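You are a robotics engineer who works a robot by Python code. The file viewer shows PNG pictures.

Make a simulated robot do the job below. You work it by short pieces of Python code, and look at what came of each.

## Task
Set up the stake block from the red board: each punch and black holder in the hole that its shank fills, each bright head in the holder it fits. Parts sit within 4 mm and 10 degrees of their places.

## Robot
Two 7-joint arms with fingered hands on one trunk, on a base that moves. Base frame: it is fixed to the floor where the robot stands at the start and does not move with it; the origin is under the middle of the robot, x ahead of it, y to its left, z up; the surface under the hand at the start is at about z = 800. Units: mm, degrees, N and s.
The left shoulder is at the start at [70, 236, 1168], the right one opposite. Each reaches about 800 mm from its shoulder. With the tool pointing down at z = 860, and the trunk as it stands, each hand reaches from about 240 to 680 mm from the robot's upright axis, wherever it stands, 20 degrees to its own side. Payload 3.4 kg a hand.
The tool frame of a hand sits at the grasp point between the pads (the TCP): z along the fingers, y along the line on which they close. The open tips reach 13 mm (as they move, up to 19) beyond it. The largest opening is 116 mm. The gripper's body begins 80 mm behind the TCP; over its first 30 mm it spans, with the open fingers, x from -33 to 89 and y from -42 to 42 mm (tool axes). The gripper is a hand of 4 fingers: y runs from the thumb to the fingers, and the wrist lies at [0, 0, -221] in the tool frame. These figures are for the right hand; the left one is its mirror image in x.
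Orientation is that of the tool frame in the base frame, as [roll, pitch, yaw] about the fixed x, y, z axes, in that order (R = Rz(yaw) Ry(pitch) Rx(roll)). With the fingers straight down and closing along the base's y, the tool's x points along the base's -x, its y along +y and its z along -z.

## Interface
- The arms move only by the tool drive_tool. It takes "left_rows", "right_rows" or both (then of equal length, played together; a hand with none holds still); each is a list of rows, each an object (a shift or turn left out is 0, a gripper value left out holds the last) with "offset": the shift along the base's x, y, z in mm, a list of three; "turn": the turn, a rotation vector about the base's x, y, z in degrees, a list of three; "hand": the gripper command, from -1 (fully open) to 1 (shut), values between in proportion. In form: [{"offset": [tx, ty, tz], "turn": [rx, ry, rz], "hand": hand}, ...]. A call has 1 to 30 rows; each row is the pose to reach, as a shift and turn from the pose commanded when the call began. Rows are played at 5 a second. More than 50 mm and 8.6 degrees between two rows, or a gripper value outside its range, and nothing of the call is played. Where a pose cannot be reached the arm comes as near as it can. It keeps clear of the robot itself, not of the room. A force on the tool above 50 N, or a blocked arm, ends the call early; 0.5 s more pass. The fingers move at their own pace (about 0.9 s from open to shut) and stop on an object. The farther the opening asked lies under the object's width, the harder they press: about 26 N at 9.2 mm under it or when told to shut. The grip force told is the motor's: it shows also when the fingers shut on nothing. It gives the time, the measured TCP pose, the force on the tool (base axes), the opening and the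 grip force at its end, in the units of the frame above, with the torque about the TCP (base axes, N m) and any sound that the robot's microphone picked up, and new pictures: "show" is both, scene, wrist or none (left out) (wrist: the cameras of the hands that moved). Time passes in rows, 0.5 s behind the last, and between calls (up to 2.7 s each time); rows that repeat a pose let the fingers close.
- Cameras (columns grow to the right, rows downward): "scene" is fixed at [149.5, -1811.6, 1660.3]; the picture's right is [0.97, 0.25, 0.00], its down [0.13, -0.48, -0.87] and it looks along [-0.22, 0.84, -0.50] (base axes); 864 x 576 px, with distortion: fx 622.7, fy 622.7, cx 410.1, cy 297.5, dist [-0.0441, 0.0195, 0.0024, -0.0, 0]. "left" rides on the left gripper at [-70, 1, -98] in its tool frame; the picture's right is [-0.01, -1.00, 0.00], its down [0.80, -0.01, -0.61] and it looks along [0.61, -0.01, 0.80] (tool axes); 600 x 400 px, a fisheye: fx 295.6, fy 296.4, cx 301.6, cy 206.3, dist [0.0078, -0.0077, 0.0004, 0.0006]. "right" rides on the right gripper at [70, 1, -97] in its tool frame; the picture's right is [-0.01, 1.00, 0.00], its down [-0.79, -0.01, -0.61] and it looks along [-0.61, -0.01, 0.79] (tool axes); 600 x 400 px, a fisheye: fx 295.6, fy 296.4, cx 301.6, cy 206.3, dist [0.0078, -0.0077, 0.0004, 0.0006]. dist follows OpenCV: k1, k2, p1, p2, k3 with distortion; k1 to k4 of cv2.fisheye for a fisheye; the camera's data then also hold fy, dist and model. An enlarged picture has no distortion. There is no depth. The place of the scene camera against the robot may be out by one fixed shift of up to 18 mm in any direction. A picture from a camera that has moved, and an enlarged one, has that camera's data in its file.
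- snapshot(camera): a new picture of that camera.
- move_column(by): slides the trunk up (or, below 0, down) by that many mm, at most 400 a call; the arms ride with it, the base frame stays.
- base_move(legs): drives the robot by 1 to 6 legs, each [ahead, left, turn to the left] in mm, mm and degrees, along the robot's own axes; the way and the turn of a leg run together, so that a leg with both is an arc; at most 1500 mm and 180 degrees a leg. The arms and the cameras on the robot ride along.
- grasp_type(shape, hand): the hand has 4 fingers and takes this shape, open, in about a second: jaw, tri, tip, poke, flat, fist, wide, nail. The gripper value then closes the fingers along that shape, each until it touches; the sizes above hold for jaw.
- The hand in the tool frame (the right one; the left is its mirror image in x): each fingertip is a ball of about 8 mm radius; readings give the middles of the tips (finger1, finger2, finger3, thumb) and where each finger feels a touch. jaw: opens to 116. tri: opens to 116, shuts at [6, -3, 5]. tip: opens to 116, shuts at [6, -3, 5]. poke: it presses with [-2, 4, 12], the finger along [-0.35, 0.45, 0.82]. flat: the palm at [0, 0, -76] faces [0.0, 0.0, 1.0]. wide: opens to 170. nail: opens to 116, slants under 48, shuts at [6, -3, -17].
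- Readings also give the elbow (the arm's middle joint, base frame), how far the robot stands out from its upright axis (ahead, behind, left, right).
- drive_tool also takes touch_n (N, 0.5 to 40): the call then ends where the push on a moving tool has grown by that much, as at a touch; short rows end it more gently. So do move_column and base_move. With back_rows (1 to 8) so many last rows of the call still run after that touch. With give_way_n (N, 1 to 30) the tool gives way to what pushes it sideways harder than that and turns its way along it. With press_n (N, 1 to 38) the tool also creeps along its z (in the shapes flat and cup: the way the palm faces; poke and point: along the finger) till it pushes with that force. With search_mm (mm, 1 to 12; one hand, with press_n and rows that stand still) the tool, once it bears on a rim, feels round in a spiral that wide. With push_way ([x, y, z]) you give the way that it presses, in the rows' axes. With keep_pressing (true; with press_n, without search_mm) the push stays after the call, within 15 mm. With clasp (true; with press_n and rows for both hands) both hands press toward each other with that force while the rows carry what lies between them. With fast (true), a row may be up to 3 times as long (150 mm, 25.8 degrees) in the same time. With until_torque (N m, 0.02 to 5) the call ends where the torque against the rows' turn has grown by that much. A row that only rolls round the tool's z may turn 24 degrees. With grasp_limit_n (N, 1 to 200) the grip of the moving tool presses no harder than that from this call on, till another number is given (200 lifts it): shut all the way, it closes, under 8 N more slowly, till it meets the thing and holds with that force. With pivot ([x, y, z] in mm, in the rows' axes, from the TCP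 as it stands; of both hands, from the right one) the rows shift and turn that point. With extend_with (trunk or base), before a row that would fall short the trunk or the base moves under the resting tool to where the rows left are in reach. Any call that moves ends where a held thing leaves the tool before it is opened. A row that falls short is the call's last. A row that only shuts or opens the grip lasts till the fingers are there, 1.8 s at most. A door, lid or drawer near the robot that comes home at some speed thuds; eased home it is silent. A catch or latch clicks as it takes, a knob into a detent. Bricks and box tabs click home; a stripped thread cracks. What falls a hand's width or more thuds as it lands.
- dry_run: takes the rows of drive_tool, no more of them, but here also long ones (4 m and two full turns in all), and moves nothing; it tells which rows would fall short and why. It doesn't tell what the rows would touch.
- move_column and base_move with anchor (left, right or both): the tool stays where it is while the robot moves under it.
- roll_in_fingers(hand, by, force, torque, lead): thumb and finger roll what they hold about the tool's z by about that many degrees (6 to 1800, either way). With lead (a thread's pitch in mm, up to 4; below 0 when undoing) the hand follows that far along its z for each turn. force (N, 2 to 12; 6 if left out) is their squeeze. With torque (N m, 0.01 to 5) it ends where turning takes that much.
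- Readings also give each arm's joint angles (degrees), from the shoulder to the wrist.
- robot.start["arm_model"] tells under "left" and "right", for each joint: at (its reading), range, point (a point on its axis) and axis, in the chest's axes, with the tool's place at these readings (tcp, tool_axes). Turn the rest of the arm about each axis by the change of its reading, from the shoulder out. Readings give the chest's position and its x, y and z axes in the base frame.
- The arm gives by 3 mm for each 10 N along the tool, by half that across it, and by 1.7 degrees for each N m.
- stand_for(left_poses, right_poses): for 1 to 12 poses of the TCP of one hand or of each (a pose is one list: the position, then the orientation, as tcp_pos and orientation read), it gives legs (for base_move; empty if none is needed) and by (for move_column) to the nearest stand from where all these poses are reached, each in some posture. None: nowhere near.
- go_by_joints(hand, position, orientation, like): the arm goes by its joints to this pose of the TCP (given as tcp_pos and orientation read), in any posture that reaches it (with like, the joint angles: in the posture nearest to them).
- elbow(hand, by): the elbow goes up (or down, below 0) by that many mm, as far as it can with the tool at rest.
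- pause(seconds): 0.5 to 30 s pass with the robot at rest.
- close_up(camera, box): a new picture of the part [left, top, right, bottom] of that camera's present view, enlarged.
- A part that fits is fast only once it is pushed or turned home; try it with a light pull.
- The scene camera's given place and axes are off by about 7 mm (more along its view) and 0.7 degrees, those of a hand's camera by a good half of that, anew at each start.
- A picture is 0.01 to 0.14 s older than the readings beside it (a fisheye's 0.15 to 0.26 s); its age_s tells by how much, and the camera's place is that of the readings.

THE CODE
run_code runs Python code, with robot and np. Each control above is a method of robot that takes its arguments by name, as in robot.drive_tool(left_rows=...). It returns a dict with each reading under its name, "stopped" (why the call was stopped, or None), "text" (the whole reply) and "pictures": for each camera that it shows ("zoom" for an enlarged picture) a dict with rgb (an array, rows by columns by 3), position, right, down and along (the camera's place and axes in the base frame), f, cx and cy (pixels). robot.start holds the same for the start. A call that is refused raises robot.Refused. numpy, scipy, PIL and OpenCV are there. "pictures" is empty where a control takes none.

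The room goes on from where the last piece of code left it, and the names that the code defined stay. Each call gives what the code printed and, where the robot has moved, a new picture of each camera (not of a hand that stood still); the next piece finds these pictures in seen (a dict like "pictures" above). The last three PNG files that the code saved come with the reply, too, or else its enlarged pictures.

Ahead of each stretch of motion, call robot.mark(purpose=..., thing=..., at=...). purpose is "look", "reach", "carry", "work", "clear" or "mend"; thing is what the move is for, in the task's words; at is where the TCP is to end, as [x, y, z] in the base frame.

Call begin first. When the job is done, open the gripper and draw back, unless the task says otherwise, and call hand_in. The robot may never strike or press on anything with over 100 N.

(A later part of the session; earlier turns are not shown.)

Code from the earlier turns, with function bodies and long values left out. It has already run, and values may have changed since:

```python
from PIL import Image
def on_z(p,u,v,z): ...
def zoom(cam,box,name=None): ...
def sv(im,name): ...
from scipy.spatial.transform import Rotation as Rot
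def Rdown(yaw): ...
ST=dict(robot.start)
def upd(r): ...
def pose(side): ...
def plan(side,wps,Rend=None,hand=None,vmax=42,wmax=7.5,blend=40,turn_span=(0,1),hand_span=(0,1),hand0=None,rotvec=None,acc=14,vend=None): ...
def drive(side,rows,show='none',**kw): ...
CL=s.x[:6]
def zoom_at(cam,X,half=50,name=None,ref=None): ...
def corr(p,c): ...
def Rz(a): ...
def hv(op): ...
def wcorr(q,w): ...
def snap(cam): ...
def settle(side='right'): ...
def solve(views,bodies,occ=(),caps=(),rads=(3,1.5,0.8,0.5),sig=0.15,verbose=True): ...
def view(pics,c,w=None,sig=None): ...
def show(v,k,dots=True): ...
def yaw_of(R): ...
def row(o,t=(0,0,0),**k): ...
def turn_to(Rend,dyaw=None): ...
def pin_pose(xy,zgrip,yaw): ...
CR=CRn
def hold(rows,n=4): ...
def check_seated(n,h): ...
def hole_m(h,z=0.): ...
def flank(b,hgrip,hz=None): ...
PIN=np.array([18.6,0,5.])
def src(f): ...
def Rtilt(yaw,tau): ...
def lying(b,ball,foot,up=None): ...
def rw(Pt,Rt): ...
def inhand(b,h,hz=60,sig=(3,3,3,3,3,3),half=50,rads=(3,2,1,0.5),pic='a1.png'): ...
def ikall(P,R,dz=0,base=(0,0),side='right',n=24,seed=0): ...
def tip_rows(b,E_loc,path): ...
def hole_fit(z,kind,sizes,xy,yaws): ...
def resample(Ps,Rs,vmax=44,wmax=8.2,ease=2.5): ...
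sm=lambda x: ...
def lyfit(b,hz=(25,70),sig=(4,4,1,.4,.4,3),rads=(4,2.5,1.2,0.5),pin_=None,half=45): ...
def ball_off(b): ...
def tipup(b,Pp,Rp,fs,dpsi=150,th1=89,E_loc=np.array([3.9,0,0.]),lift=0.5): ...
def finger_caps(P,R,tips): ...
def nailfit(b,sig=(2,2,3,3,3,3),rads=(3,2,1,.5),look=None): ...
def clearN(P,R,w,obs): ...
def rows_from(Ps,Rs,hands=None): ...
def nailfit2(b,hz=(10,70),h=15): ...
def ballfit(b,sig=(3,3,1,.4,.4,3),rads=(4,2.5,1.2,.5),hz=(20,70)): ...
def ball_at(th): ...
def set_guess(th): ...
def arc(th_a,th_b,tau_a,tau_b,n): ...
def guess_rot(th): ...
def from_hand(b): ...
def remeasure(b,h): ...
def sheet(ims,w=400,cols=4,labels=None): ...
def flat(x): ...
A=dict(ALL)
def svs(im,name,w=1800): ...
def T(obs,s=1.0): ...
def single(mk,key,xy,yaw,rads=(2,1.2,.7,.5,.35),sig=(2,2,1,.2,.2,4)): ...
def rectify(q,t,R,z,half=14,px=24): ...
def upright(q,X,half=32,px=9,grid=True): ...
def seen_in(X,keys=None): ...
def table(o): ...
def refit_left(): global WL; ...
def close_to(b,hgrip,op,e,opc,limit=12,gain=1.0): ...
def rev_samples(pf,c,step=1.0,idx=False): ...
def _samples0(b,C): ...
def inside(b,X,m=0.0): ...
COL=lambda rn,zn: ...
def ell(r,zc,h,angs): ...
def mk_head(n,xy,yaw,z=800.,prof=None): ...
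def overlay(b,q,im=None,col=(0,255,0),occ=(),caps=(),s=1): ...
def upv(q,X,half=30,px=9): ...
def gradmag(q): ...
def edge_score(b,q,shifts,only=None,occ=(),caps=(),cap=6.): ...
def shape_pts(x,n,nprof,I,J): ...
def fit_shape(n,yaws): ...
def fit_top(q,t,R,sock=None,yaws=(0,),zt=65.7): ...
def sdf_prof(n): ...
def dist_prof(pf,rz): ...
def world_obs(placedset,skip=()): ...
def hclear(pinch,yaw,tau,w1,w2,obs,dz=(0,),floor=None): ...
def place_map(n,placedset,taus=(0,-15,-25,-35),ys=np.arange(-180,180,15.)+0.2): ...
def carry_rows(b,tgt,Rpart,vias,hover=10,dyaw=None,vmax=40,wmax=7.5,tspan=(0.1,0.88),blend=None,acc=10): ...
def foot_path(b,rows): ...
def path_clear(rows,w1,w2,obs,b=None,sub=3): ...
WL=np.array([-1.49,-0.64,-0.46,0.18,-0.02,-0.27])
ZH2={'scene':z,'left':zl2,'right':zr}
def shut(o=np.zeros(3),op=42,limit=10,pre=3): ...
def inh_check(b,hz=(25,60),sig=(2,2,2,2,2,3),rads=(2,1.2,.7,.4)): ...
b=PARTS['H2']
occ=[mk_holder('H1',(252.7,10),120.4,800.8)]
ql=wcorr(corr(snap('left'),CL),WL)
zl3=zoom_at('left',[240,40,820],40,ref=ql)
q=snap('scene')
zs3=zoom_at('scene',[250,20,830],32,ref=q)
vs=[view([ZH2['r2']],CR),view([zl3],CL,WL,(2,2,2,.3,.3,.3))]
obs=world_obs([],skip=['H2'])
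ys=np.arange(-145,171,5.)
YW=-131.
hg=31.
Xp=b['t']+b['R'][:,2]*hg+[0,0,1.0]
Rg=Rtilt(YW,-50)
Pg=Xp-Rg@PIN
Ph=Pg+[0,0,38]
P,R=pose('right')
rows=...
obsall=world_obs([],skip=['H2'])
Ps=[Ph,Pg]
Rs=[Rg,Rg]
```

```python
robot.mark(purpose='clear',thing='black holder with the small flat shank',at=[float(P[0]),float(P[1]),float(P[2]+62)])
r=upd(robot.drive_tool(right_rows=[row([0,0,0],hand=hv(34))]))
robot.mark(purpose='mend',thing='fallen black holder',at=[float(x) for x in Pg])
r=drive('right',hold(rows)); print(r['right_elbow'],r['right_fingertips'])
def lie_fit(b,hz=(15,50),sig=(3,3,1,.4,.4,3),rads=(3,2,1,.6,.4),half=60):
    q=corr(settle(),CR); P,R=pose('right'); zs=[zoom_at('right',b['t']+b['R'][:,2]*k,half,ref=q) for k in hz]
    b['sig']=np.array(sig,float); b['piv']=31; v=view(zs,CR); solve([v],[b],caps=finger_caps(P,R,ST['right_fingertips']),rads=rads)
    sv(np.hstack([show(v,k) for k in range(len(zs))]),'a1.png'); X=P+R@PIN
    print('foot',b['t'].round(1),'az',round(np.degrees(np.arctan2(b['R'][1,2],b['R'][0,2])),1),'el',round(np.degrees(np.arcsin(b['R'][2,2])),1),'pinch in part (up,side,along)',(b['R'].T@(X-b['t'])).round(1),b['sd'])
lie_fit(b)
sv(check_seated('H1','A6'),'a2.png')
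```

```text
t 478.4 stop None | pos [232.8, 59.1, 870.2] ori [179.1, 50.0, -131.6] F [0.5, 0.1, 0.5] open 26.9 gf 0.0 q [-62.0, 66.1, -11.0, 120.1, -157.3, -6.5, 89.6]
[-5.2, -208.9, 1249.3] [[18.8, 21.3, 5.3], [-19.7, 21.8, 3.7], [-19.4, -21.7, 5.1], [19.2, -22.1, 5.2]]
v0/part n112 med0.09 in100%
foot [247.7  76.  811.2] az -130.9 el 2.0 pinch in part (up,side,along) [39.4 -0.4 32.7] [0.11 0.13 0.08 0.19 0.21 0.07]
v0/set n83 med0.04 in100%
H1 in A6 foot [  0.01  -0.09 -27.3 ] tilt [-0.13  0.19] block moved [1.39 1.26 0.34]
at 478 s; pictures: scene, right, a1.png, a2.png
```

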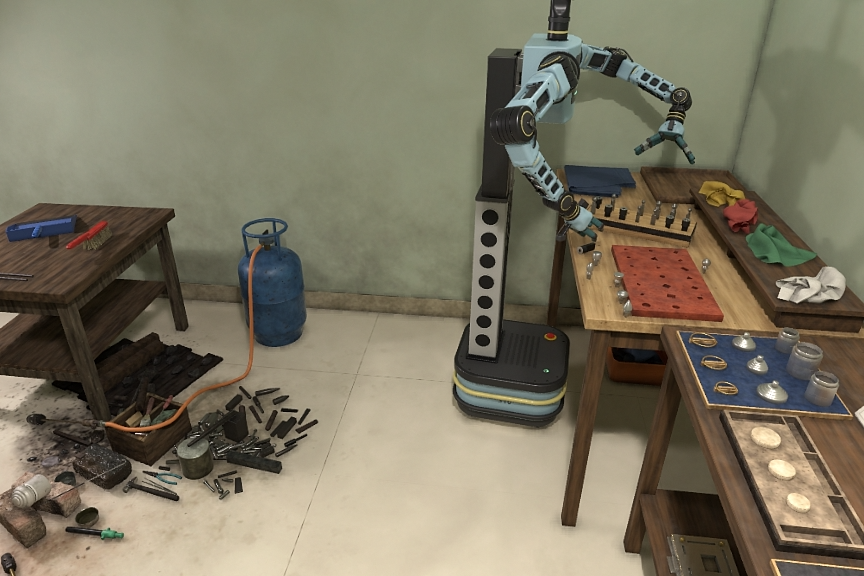

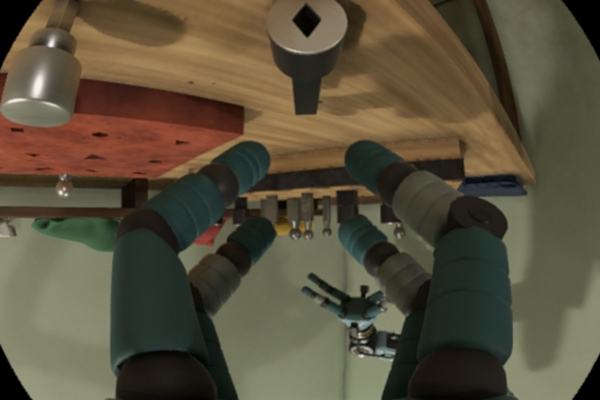

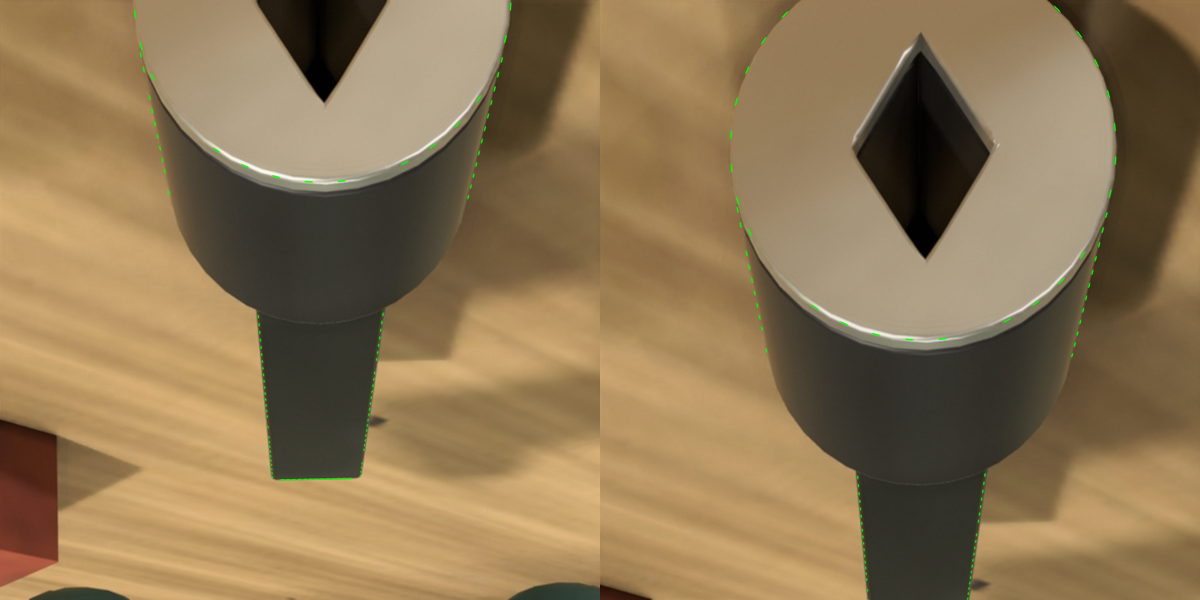

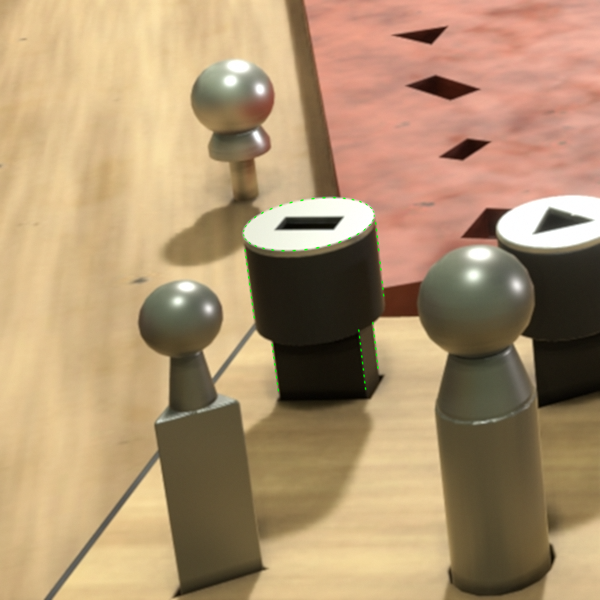

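```python
P,R=pose('right'); Xp=b['t']+b['R'][:,2]*31+[0,0,0.8]; Rg=Rtilt(-131,-50); Pg=Xp-Rg@PIN
rows=plan('right',[Pg+[0,0,20],Pg],Rg,vmax=12,acc=5,blend=10,turn_span=(0,0.5))
r=drive('right',hold(rows,3),touch_n=4)
lie_fit(b,hz=(60,),half=85)
z=zoom_at('left',Xp+[0,0,10],34,ref=wcorr(corr(snap('left'),CL),WL)); sv(z['rgb'][::-1,::-1].copy(),'a2.png')
```

```text
t 480.8 stop None | pos [235.6, 59.6, 830.8] ori [-179.8, 50.3, -130.7] F [-0.4, -0.7, -0.4] open 26.9 gf 0.1 q [-47.4, 64.0, -26.1, 111.5, -151.0, -9.5, 82.0]
v0/part n125 med0.03 in100%
foot [247.3  73.3 810.6] az -130.9 el 1.8 pinch in part (up,side,along) [ 0.9 -0.2 29.1] [0.09 0.1  0.03 0.22 0.25 0.06]
at 481 s; pictures: scene, right, a1.png, a2.png
```

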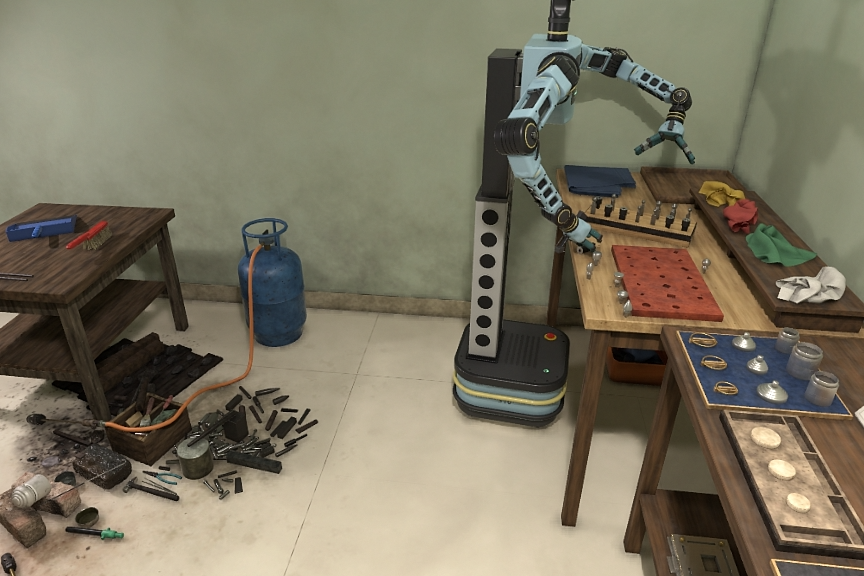

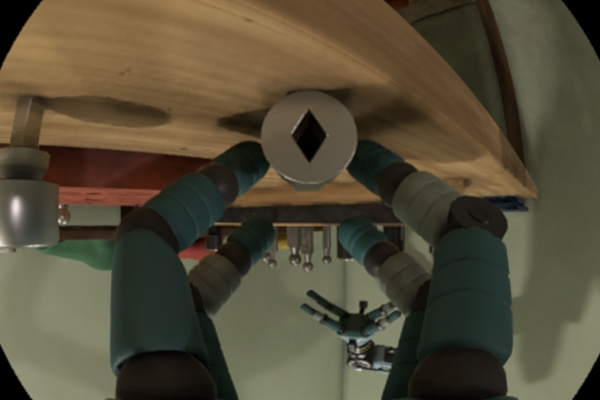

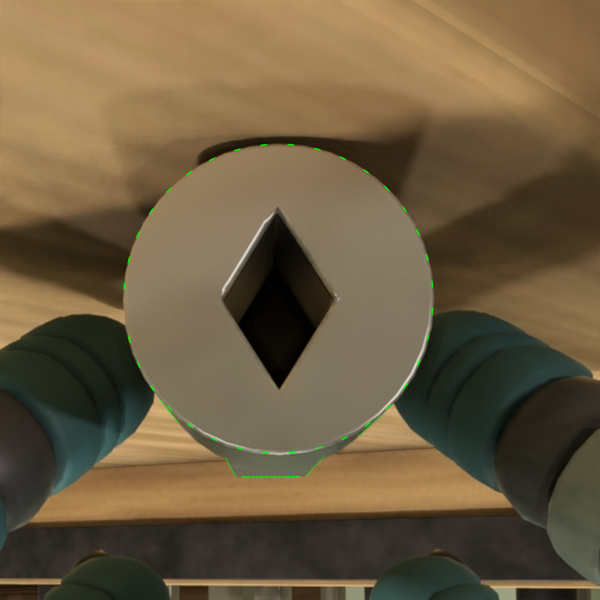

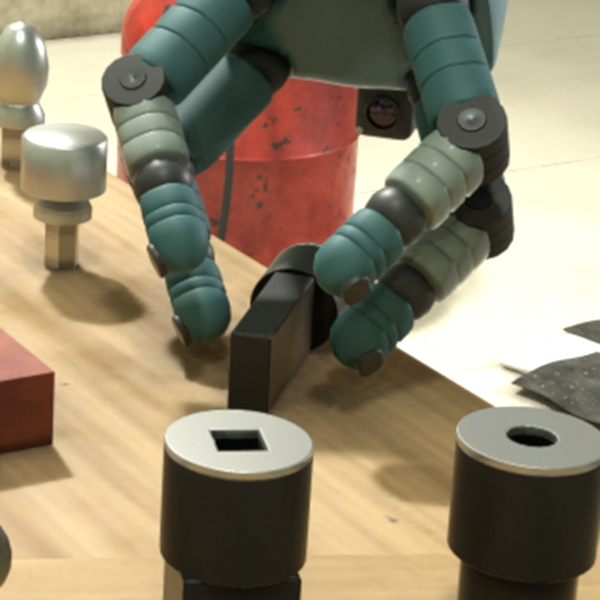

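```python
r=shut(b['R'][:,2]*2.0,28,11,pre=2)
lie_fit(b,hz=(60,),half=85,sig=(1.5,1.5,1,1.5,1.5,3)); P,R=pose('right'); b['inh']=(R.T@(b['t']-P),R.T@b['R'])
```

```text
t 483.4 stop None | pos [233.6, 57.0, 830.9] ori [179.8, 50.2, -131.0] F [0.4, 0.6, -0.2] open 4.3 gf 11.1 q [-46.3, 65.2, -28.0, 111.2, -145.2, -10.4, 77.1]
tips [[19.2, 11.7, 5.3], [-18.6, 6.1, 2.5], [-17.9, -5.5, 4.4], [18.8, -10.3, 4.2]] touch [[18.4, 5.6, 4.7], None, None, [18.6, -5.0, 4.0]]
v0/part n123 med0.03 in100%
foot [247.5  74.7 811.3] az -130.9 el 1.7 pinch in part (up,side,along) [ 1.3 -0.6 31.4] [0.09 0.11 0.03 0.31 0.37 0.08]
at 483 s; pictures: scene, right, a1.png
```

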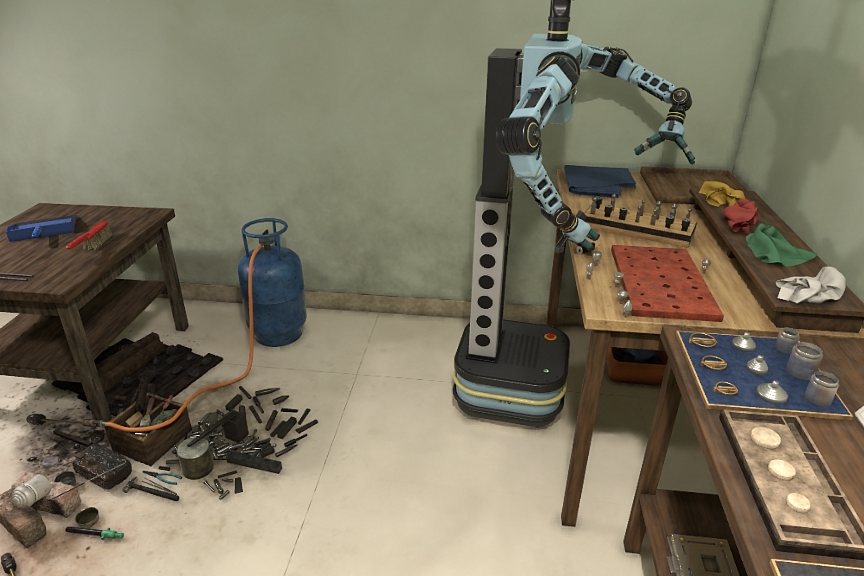

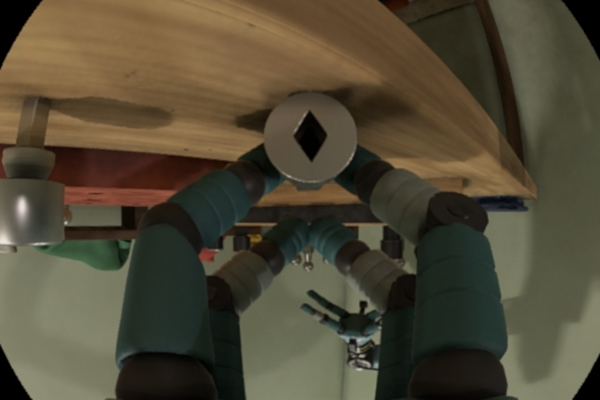

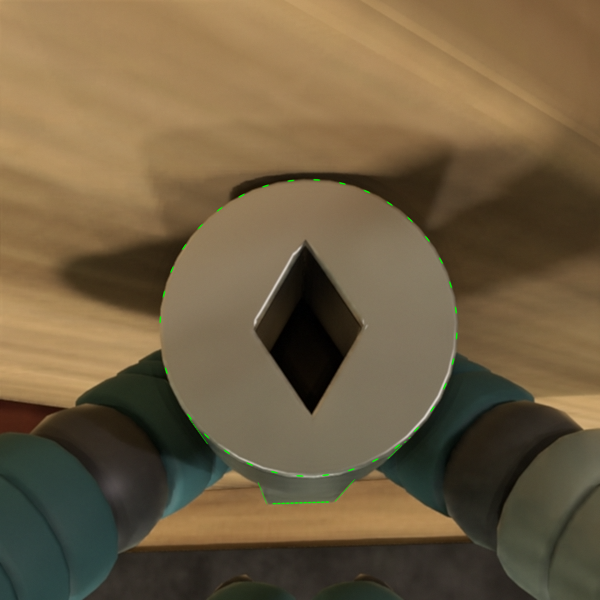

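```python
E=b['t']-10.85*b['R'][:,0]; ax=np.cross(b['R'][:,2],b['R'][:,0]); print(E,ax,Rot.from_rotvec(ax*80,degrees=True).apply(b['R'][:,2]))
n=24; Ps=[];Rs=[]
for k in range(1,n+1):
    s=sm(k/n); dR=Rot.from_rotvec(ax*81*s,degrees=True).as_matrix(); Ek=E+[0,0,4.5*sm(k/6)]+np.array([0,8,0])*s
    Ps.append(Ek+dR@(P-E)); Rs.append(dR@R)
rows=hold(rows_from(Ps,Rs),4); print([round((p+r_@np.array([-19,0,4.]))[2],1) for p,r_ in zip(Ps,Rs)])
d_=robot.dry_run(right_rows=rows)['text']; print(d_[:200]); assert 'every row is in reach' in d_
robot.mark(purpose='mend',thing='fallen black holder',at=[float(x) for x in Ps[-1]])
r=drive('right',rows); print(r['right_fingertips'],r.get('right_touch'),r['right_elbow'])
from_hand(b); lie_fit(b,hz=(60,),half=85,sig=(1.5,1.5,1.5,3,3,3))
z=zoom_at('left',b['t']+[0,0,35],34,ref=wcorr(corr(snap('left'),CL),WL)); q=snap('scene'); zs3=zoom_at('scene',b['t']+[0,0,35],24,ref=q); sv(np.hstack([z['rgb'][::-1,::-1][:576],zs3['rgb']]),'a2.png')
```

```text
[247.45  74.36 800.47] [-0.76  0.65 -0.02] [-0.11 -0.1   0.99]
[np.float64(843.4), np.float64(844.4), np.float64(845.7), np.float64(846.9), np.float64(847.9), np.float64(848.2), np.float64(847.9), np.float64(847.5), np.float64(846.7), np.float64(845.5), np.float64(844.1), np.float64(842.3), np.float64(840.3), np.float64(838.0), np.float64(835.5), np.float64(832.9), np.float64(830.3), np.float64(827.8), np.float64(825.5), np.float64(823.4), np.float64(821.7), np.float64(820.4), np.float64(819.5), np.float64(819.2)]
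every row is in reach
right fingertips at the last pose, as now bent (base frame): [[244.0, 97.0, 837.0], [271.0, 118.0, 819.0], [279.0, 110.0, 818.0], [261.0, 83.0, 838.0]]
t 489.1 stop None | pos [265.0, 104.3, 830.0] ori [-178.9, -30.9, -132.4] F [0.3, 0.3, -1.3] open 4.2 gf 11.5 q [14.4, 24.1, -59.0, 96.7, -151.8, 114.4, 98.6]
[[18.7, 11.4, 4.4], [-18.6, 6.1, 2.5], [-19.2, -4.7, 3.9], [18.8, -10.3, 4.2]] [[19.8, 6.9, 4.1], None, None, [18.4, -5.0, 3.9]] [159.5, -50.9, 1079.5]
v0/part n118 med0.05 in100%
foot [255.3  92.1 805.3] az -142.3 el 80.5 pinch in part (up,side,along) [ 1.2 -0.7 31.9] [0.05 0.04 0.15 0.11 0.11 0.42]
at 489 s; pictures: scene, right, a1.png, a2.png
```

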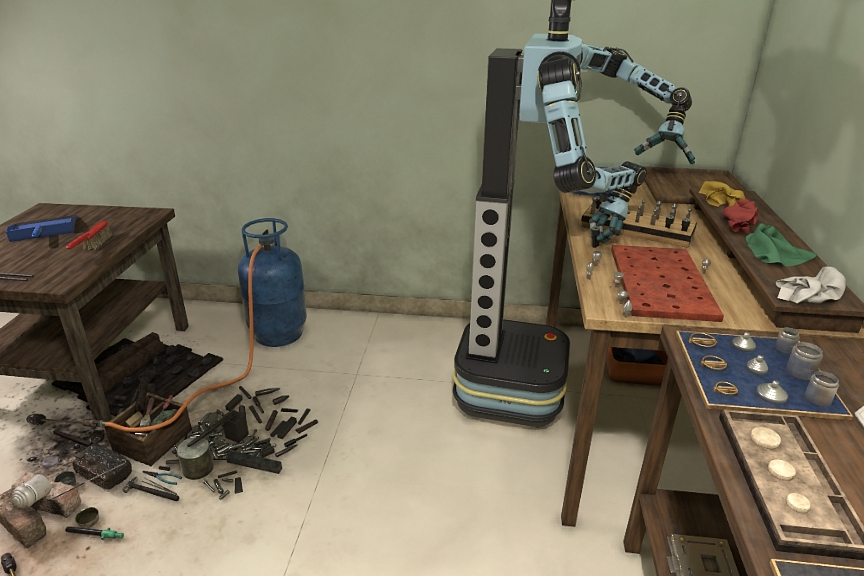

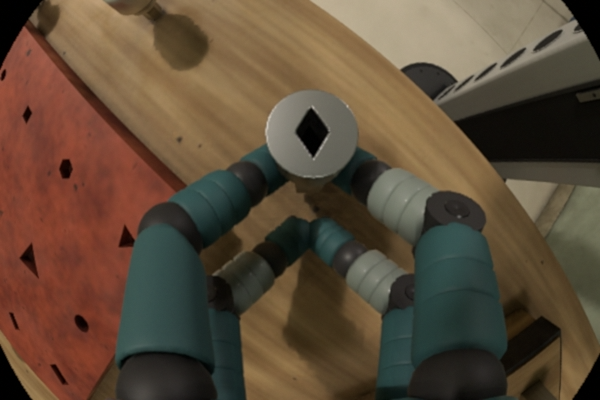

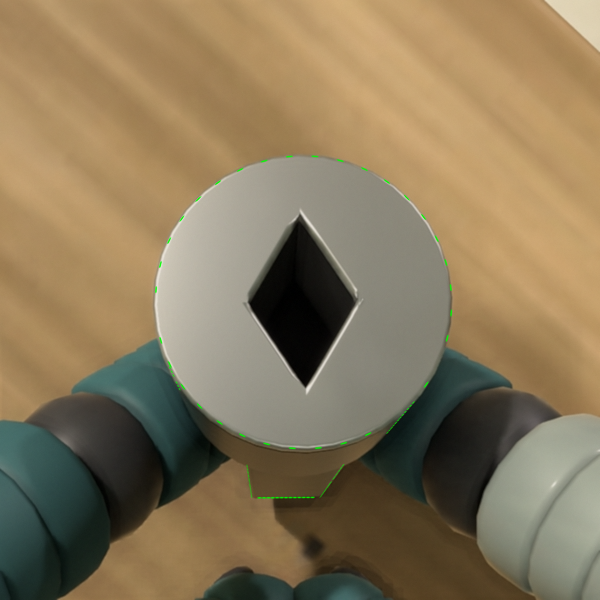

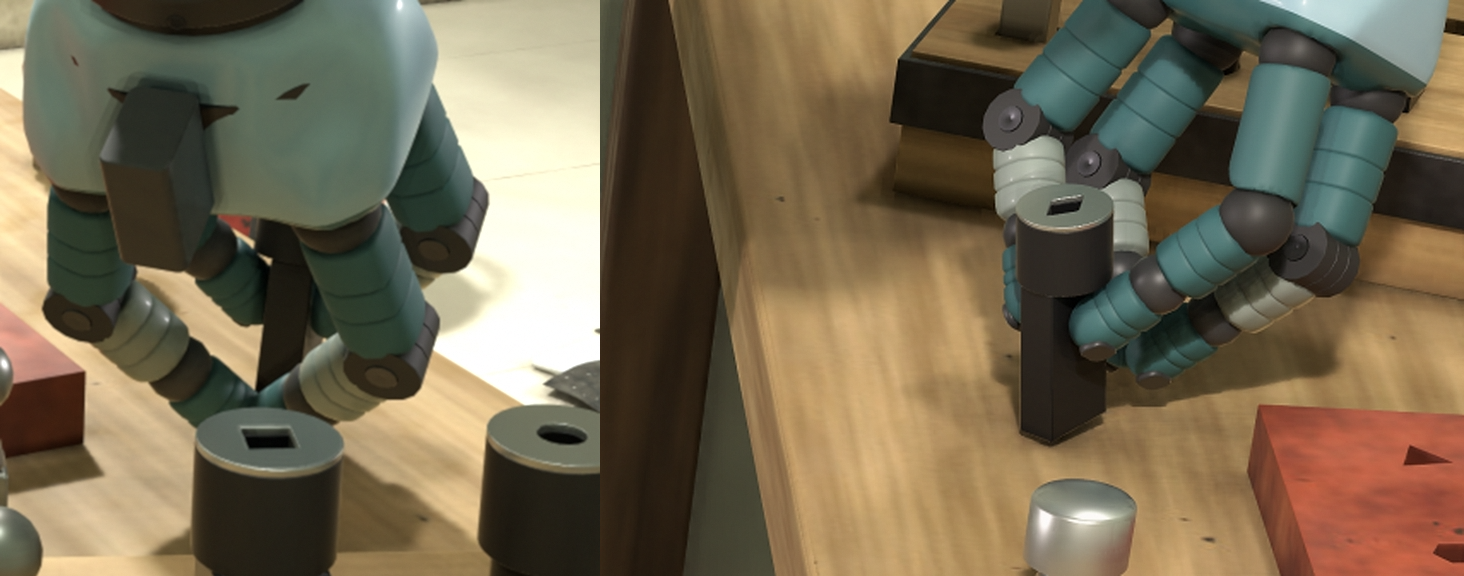

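```python
P,R=pose('right'); b['inh']=(R.T@(b['t']-P),R.T@b['R'])
h_=np.array([np.cos(np.radians(-132)),np.sin(np.radians(-132)),0]); want=np.array([0,0,1.])+h_*np.tan(np.radians(4)); want/=np.linalg.norm(want)
dR=Rot.align_vectors([want],[b['R'][:,2]])[0]; rv=dR.as_rotvec(degrees=True); print(rv)
E=b['t']-10.85*b['R'][:,0]; rows=[]
for s,dz in ((.3,0),(.7,-.3),(1,-.8),(1,-1.5),(1,-2.2),(1,-2.9),(1,-3.6),(1,-4.3),(1,-5.0),(1,-5.7)):
    M=Rot.from_rotvec(rv*s,degrees=True).as_matrix(); Pk=E+M@(P-E)+[0,0,dz]; rows.append(row(Pk-P,rv*s))
    print(round((E+[0,0,dz])[2],1),round((Pk+M@R@np.array([-18.9,0,3.3]))[2],1),end=' | ')
r=drive('right',rows,touch_n=2.0); print(r['right_fingertips'],r.get('right_touch'))
from_hand(b); lie_fit(b,hz=(60,),half=85,sig=(1.5,1.5,1.5,3,3,3)); print('tilt',np.degrees(b['R'][:2,2]))
q=snap('scene'); zs3=zoom_at('scene',b['t']+[0,0,30],20,ref=q); sv(zs3['rgb'],'a2.png')
```

```text
[-2.83  4.82  0.12]
803.6 818.0 | 803.3 816.2 | 802.8 814.6 | 802.1 813.9 | 801.4 813.2 | 800.7 812.5 | 800.0 811.8 | 799.3 811.1 | 798.6 810.4 | 797.9 809.7 | t 491.5 stop stopped in row 9 (right hand): the force on the tool changed by as much as was asked; the commanded pose now lies on the row's line, as far along as the tool got | pos [268.9, 105.6, 826.7] ori [179.2, -36.1, -131.3] F [-0.5, 0.5, -1.2] open 4.4 gf 11.4 q [25.4, 23.8, -70.9, 88.8, -138.8, 112.1, 103.6]
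[[18.7, 11.4, 4.4], [-18.6, 6.1, 2.5], [-19.2, -4.7, 3.9], [18.8, -10.3, 4.2]] [[18.8, 5.9, 4.6], None, None, [19.7, -4.8, 4.1]]
v0/part n113 med0.04 in100%
foot [256.4  91.7 801.1] az -133.4 el 87.5 pinch in part (up,side,along) [ 1.2 -0.8 31.9] [0.05 0.03 0.15 0.08 0.1  0.44]
tilt [-1.75 -1.85]
at 491 s; pictures: scene, right, a1.png, a2.png
```

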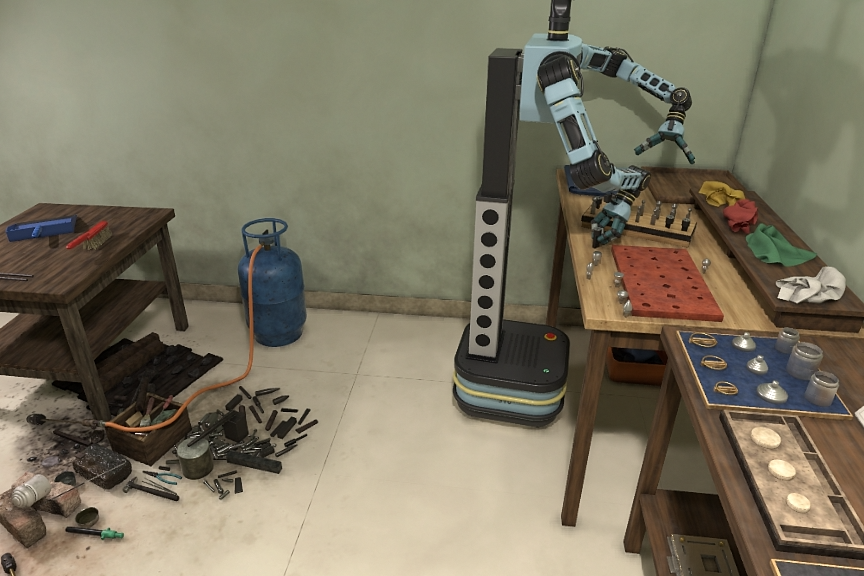

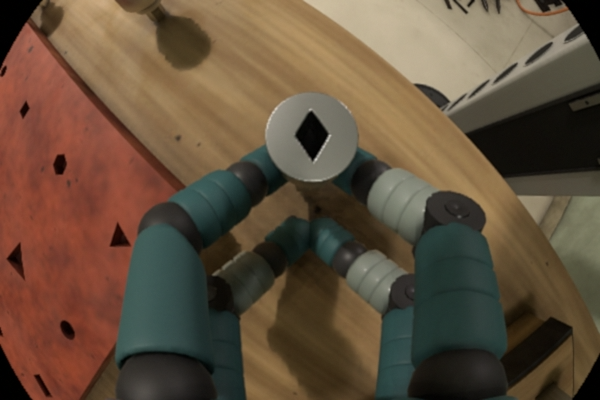

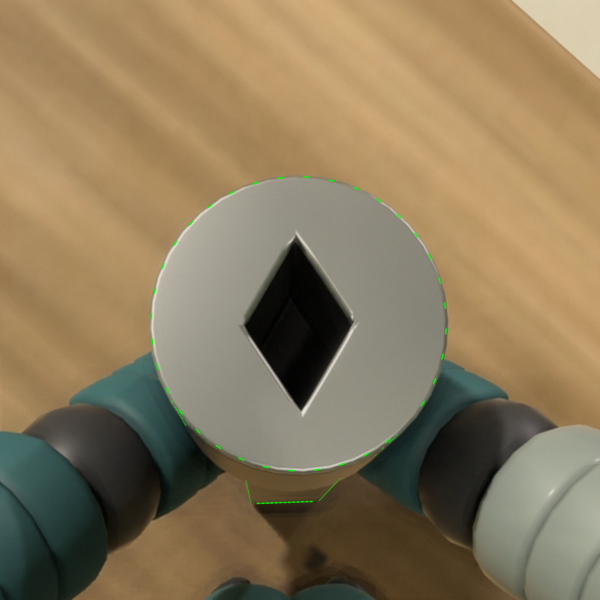

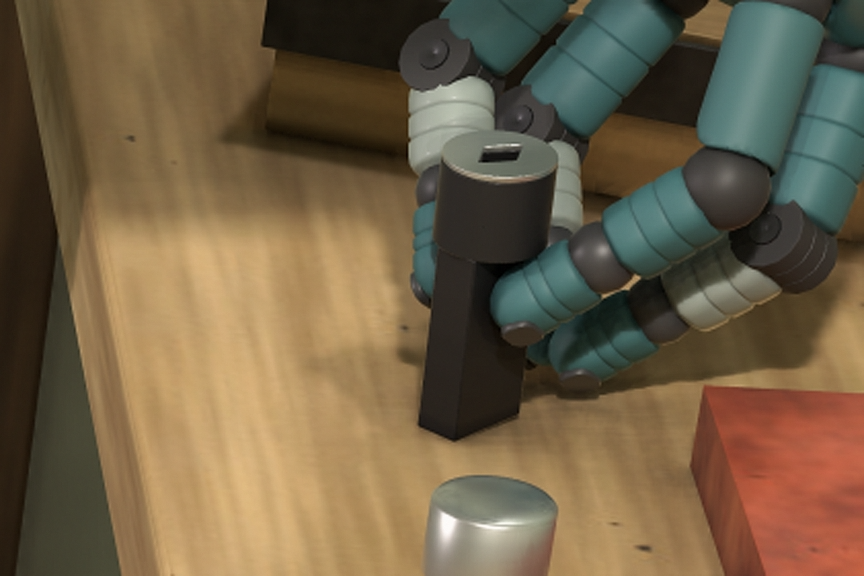

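```python
q=corr(snap('right'),CR); z1=zoom('right',[0,0,200,200]); z2=zoom('right',[40,260,180,400]); svs(np.hstack([z1['rgb'],z2['rgb']]),'b1.png')
ZB=[z1,z2]
for k in ('V11.0','V10.0','V6.0','V0.0','V0.8'): print(k,np.round(A[k]['position']))
print(on_z(corr(A['V11.0'],CR),np.array([164,112.]),np.array([332,598.]),819.5), on_z(corr(A['V10.0'],CR),np.array([146,124.]),np.array([337,598.]),819.5), on_z(corr(A['V6.0'],CR),np.array([322,205.]),np.array([313,2.]),819.5))
print(on_z(corr(A['V11.1'],CR),np.array([199,81.]),np.array([2,598.]),819.5))
print(on_z(corr(A['V0.0'],CR),np.array([227*600/280,0.]),np.array([65*600/280,102*600/280]),819.5))
```

```text
V11.0 [ 451. -330.  967.]
V10.0 [ 449. -336. 1012.]
V6.0 [ 284. -254. 1005.]
V0.0 [ 356. -210. 1153.]
V0.8 [ 356. -210. 1153.]
[[ 349.7  -322.87  819.5 ]
 [ 346.06 -293.03  819.5 ]] [[ 350.37 -322.29  819.5 ]
 [ 346.69 -292.16  819.5 ]] [[ 351.65 -322.42  819.5 ]
 [ 344.49 -278.53  819.5 ]]
[[ 346.57 -295.83  819.5 ]
 [ 337.5  -219.21  819.5 ]]
[[303.71  77.93 819.5 ]
 [321.81 -86.59 819.5 ]]
at 491 s; pictures: b1.png
```

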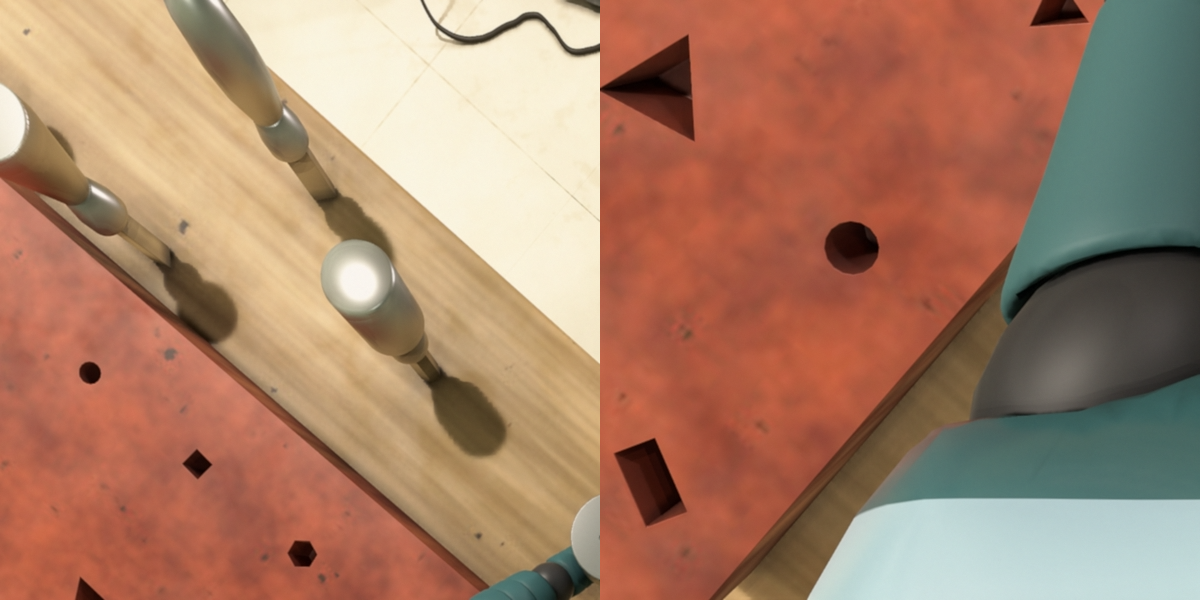

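```python
def floor(X):
    inb=(X[:,0]>303.7-0.1164*(X[:,1]-77.9)-9)&(X[:,1]<77.9+0.116*(X[:,0]-303.7)+9)&(X[:,1]>-322.5+0.116*(X[:,0]-350.3)-9)&(X[:,0]<550-0.1164*(X[:,1]-77.9))
    return np.where(inb,819.5,800.3)
r=drive('right',[row([0,0,-0.6],hand=1)]*3,grasp_limit_n=3)
r=drive('right',[row([0,0,0],hand=hv(14)),row([0,0,0],hand=hv(14)),row([0,0,0],hand=hv(40)),row([0,0,0],hand=hv(40))])
lie_fit(b,hz=(60,),half=85,sig=(1.5,1.5,1.5,3,3,3)); print('tilt',np.degrees(b['R'][:2,2]))
P,R=pose('right'); b['R']=Rz(yaw_of(b['R'])); yp=yaw_of(b['R'])-113; print(yp)
X0=P+R@PIN; X1=b['t']+[0,0,57.5]; Rg=Rdown(yp); rv=turn_to(Rg); n=13; Ps=[];Rs=[]
for k in range(1,n+1):
    s=sm(k/n); r_=Rtilt(-131.3+(yp+131.3)*s,36.1*(1-sm(k/n*1.15))); Ps.append(X0+(X1-X0)*sm(k/n*1.3)-r_@PIN); Rs.append(r_)
rows=hold(rows_from(Ps,Rs),3); print(path_clear(rows,28,28,[(b['t'],sdf_prof('H2'))])[0]); print(robot.dry_run(right_rows=rows)['text'][:200])
```

```text
t 492.5 stop None | pos [269.3, 106.3, 826.8] ori [179.2, -36.1, -131.3] F [0.8, 0.4, 1.4] open 3.3 gf 3.0 q [26.5, 24.1, -72.3, 88.8, -137.4, 111.6, 104.5]
t 494.5 stop None | pos [268.0, 105.6, 825.2] ori [179.2, -36.1, -131.3] F [0.2, 0.2, 0.2] open 40.3 gf 0.0 q [26.5, 24.2, -72.3, 88.8, -137.4, 111.4, 104.4]
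v0/part n60 med0.02 in100%
foot [254.5  92.2 800.5] az -59.5 el 89.3 pinch in part (up,side,along) [ 0.1 -1.2 31.7] [0.64 0.49 0.23 0.84 1.09 0.31]
tilt [ 0.37 -0.62]
-63.24341506095831
[6 6 6 6 6 6 7 7 7 7 7 7 7 7 7 7]
every row is in reach
right fingertips at the last pose, as now bent (base frame): [[230.0, 79.0, 859.0], [213.0, 113.0, 859.0], [263.0, 138.0, 859.0], [280.0, 104.0, 858.0]]
at 495 s; pictures: scene, right, a1.png
```

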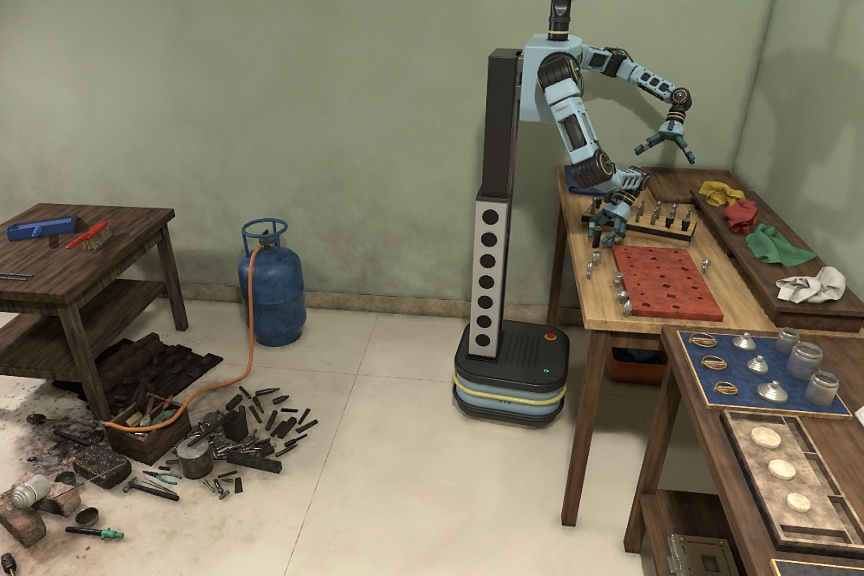

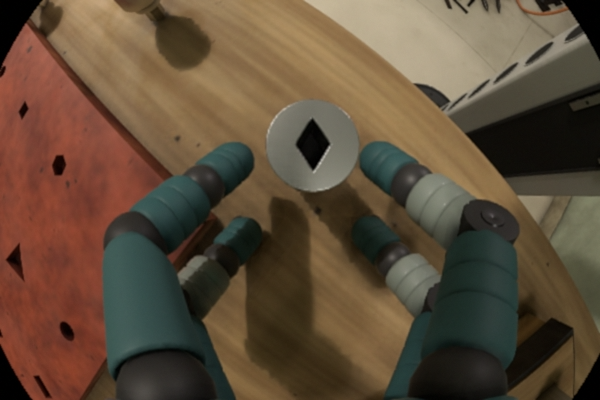

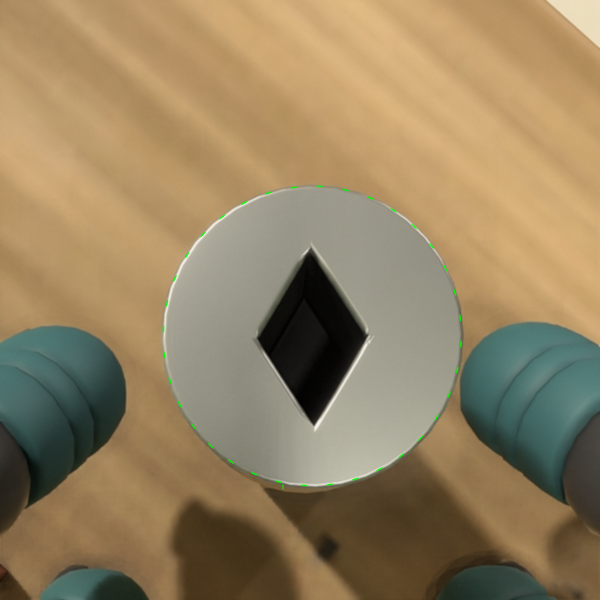

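```python
for k,r_ in enumerate(rows): r_['hand']=hv(50 if k<n-1 else 42)
rows[0]['hand']=hv(46)
robot.mark(purpose='reach',thing='black holder with the large flat shank',at=[float(x) for x in Ps[-1]])
r=drive('right',rows)
e=flank(b,57.5,hz=(25,60))
```

```text
Traceback (most recent call last):
  File "code277", line 4, in <module>
    r=drive('right',rows)
  File "code9", line 49, in drive
    out=upd(robot.drive_tool(**{side+'_rows':part},**({'show':show} if (show!='none' and not rest) else {}),**kw))
            ~~~~~~~~~~~~~~~~^^^^^^^^^^^^^^^^^^^^^^^^^^^^^^^^^^^^^^^^^^^^^^^^^^^^^^^^^^^^^^^^^^^^^^^^^^^^^^^^^^^^^
Refused: row 6 steps farther than a row can; nothing moved
at 495 s; pictures: scene
```

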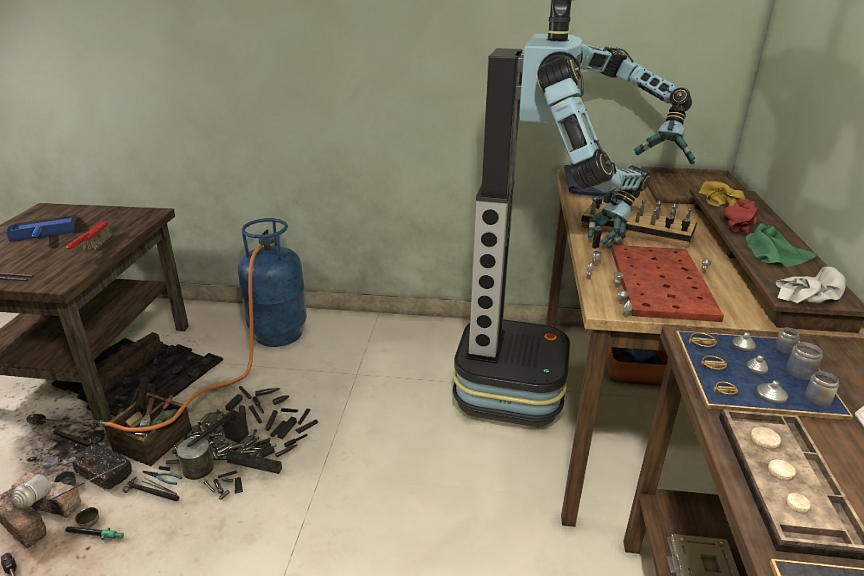

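```python
n=17; Ps=[];Rs=[]
for k in range(1,n+1):
    s=sm(k/n); r_=Rtilt(-131.3+(yp+131.3)*s,36.1*(1-sm(k/n*1.15))); Ps.append(X0+(X1-X0)*sm(k/n*1.3)-r_@PIN); Rs.append(r_)
rows=hold(rows_from(Ps,Rs),4)
for k,r_ in enumerate(rows): r_['hand']=hv(40 if k<2 else 50 if k<n-1 else 42)
r=drive('right',rows)
e=flank(b,57.5,hz=(25,60))
```

```text
t 498.8 stop None | pos [245.1, 108.3, 863.0] ori [179.7, -0.1, -63.5] F [-0.4, -1.2, -0.2] open 42.2 gf 0.1 q [40.9, 55.9, -97.3, 128.9, -143.5, 73.7, 56.7]
v0/part n167 med0.03 in98%
off the pinch point (tool) [ 0.75 -1.59 -0.85] yaw 48.9 z 801.2903354824545
at 499 s; pictures: scene, right, a1.png
```

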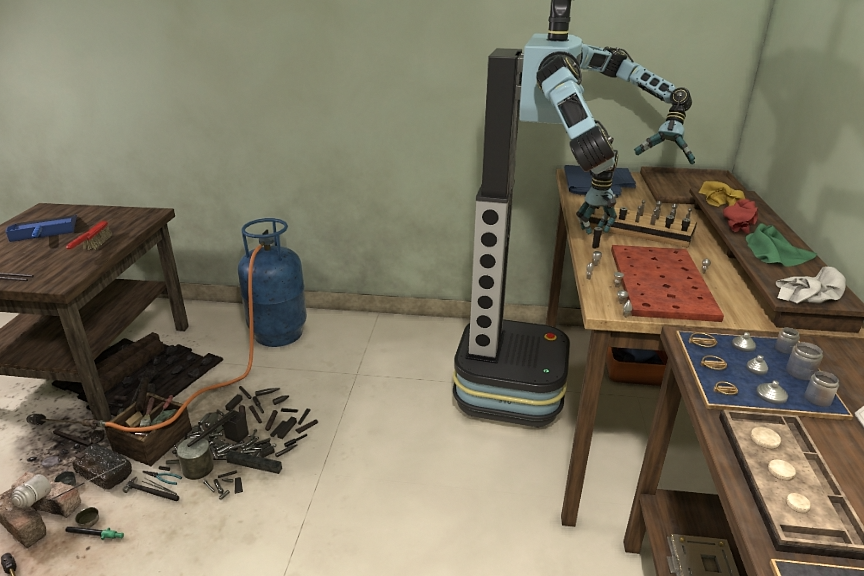

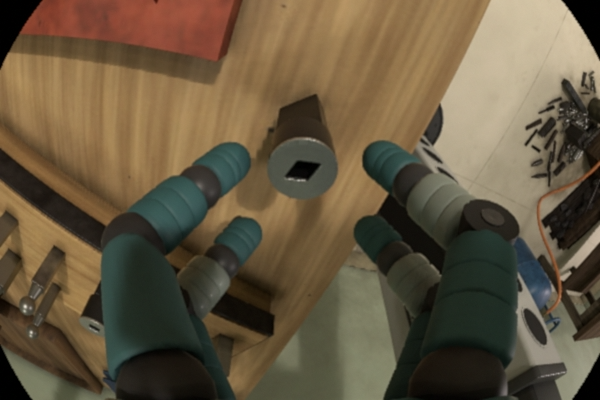

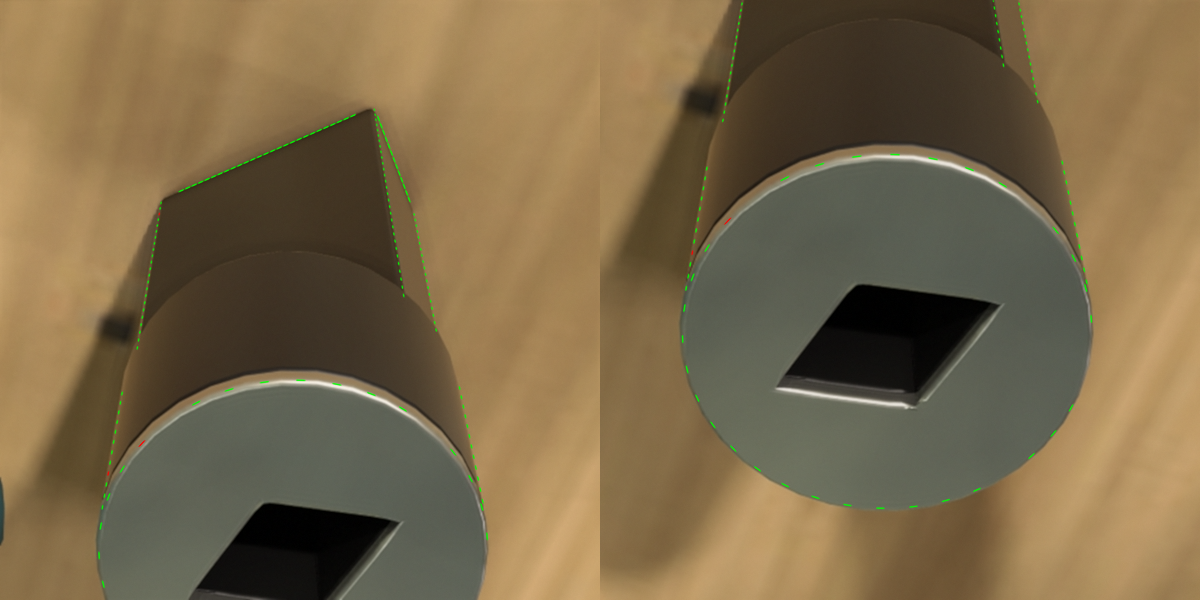

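```python
P,R=pose('right'); r=shut(R@np.array([e[0]-0.4,e[1]+0.3,0]),42,10)
e=flank(b,57.5,hz=(25,60)); P,R=pose('right'); b['inh']=(R.T@(b['t']-P),R.T@b['R']); b['zmin']=None
robot.mark(purpose='carry',thing='black holder with the large flat shank',at=[float(x) for x in pin_pose(hole_m('B2'),873.8,-128)[0]])
if abs(e[0]-0.4)<1.5:
    r=drive('right',[row([0,0,z]) for z in (1,2.5,4,5,5,5)]); print(r['right_fingertips'],r.get('right_touch')); inh_check(b)
```

```text
t 501.5 stop None | pos [247.7, 108.8, 862.8] ori [179.7, 0.0, -63.6] F [0.2, -1.5, -0.4] open 14.5 gf 10.3 q [41.0, 55.7, -97.2, 128.7, -143.3, 73.8, 56.7]
tips [[18.8, 18.0, 3.3], [-18.9, 6.0, 4.4], [-19.2, -5.7, 4.7], [19.9, -17.8, 4.5]] touch [[18.9, 11.6, 3.9], None, None, [19.3, -11.0, 4.2]]
v0/part n107 med0.04 in95%
off the pinch point (tool) [ 1.1   0.27 -0.68] yaw 49.0 z 801.3451718074867
t 502.9 stop None | pos [248.1, 109.3, 869.2] ori [179.7, 0.0, -63.6] F [-0.7, 0.3, -1.3] open 13.8 gf 10.2 q [41.3, 56.1, -96.9, 129.5, -142.8, 74.3, 56.6]
[[18.8, 18.0, 3.3], [-18.9, 6.0, 4.4], [-19.2, -5.7, 4.7], [19.3, -17.6, 3.6]] [[19.2, 12.2, 4.6], None, None, [18.9, -12.1, 3.7]]
v0/part n141 med0.03 in98%
grip point [19.56  0.39  4.47] drift [-0.14  0.12  0.15] turn [-0.12 -0.13  0.18] world tilt [ 0. -0.] foot [257.3  89.6 805.9]
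at 503 s; pictures: scene, right, a1.png
```

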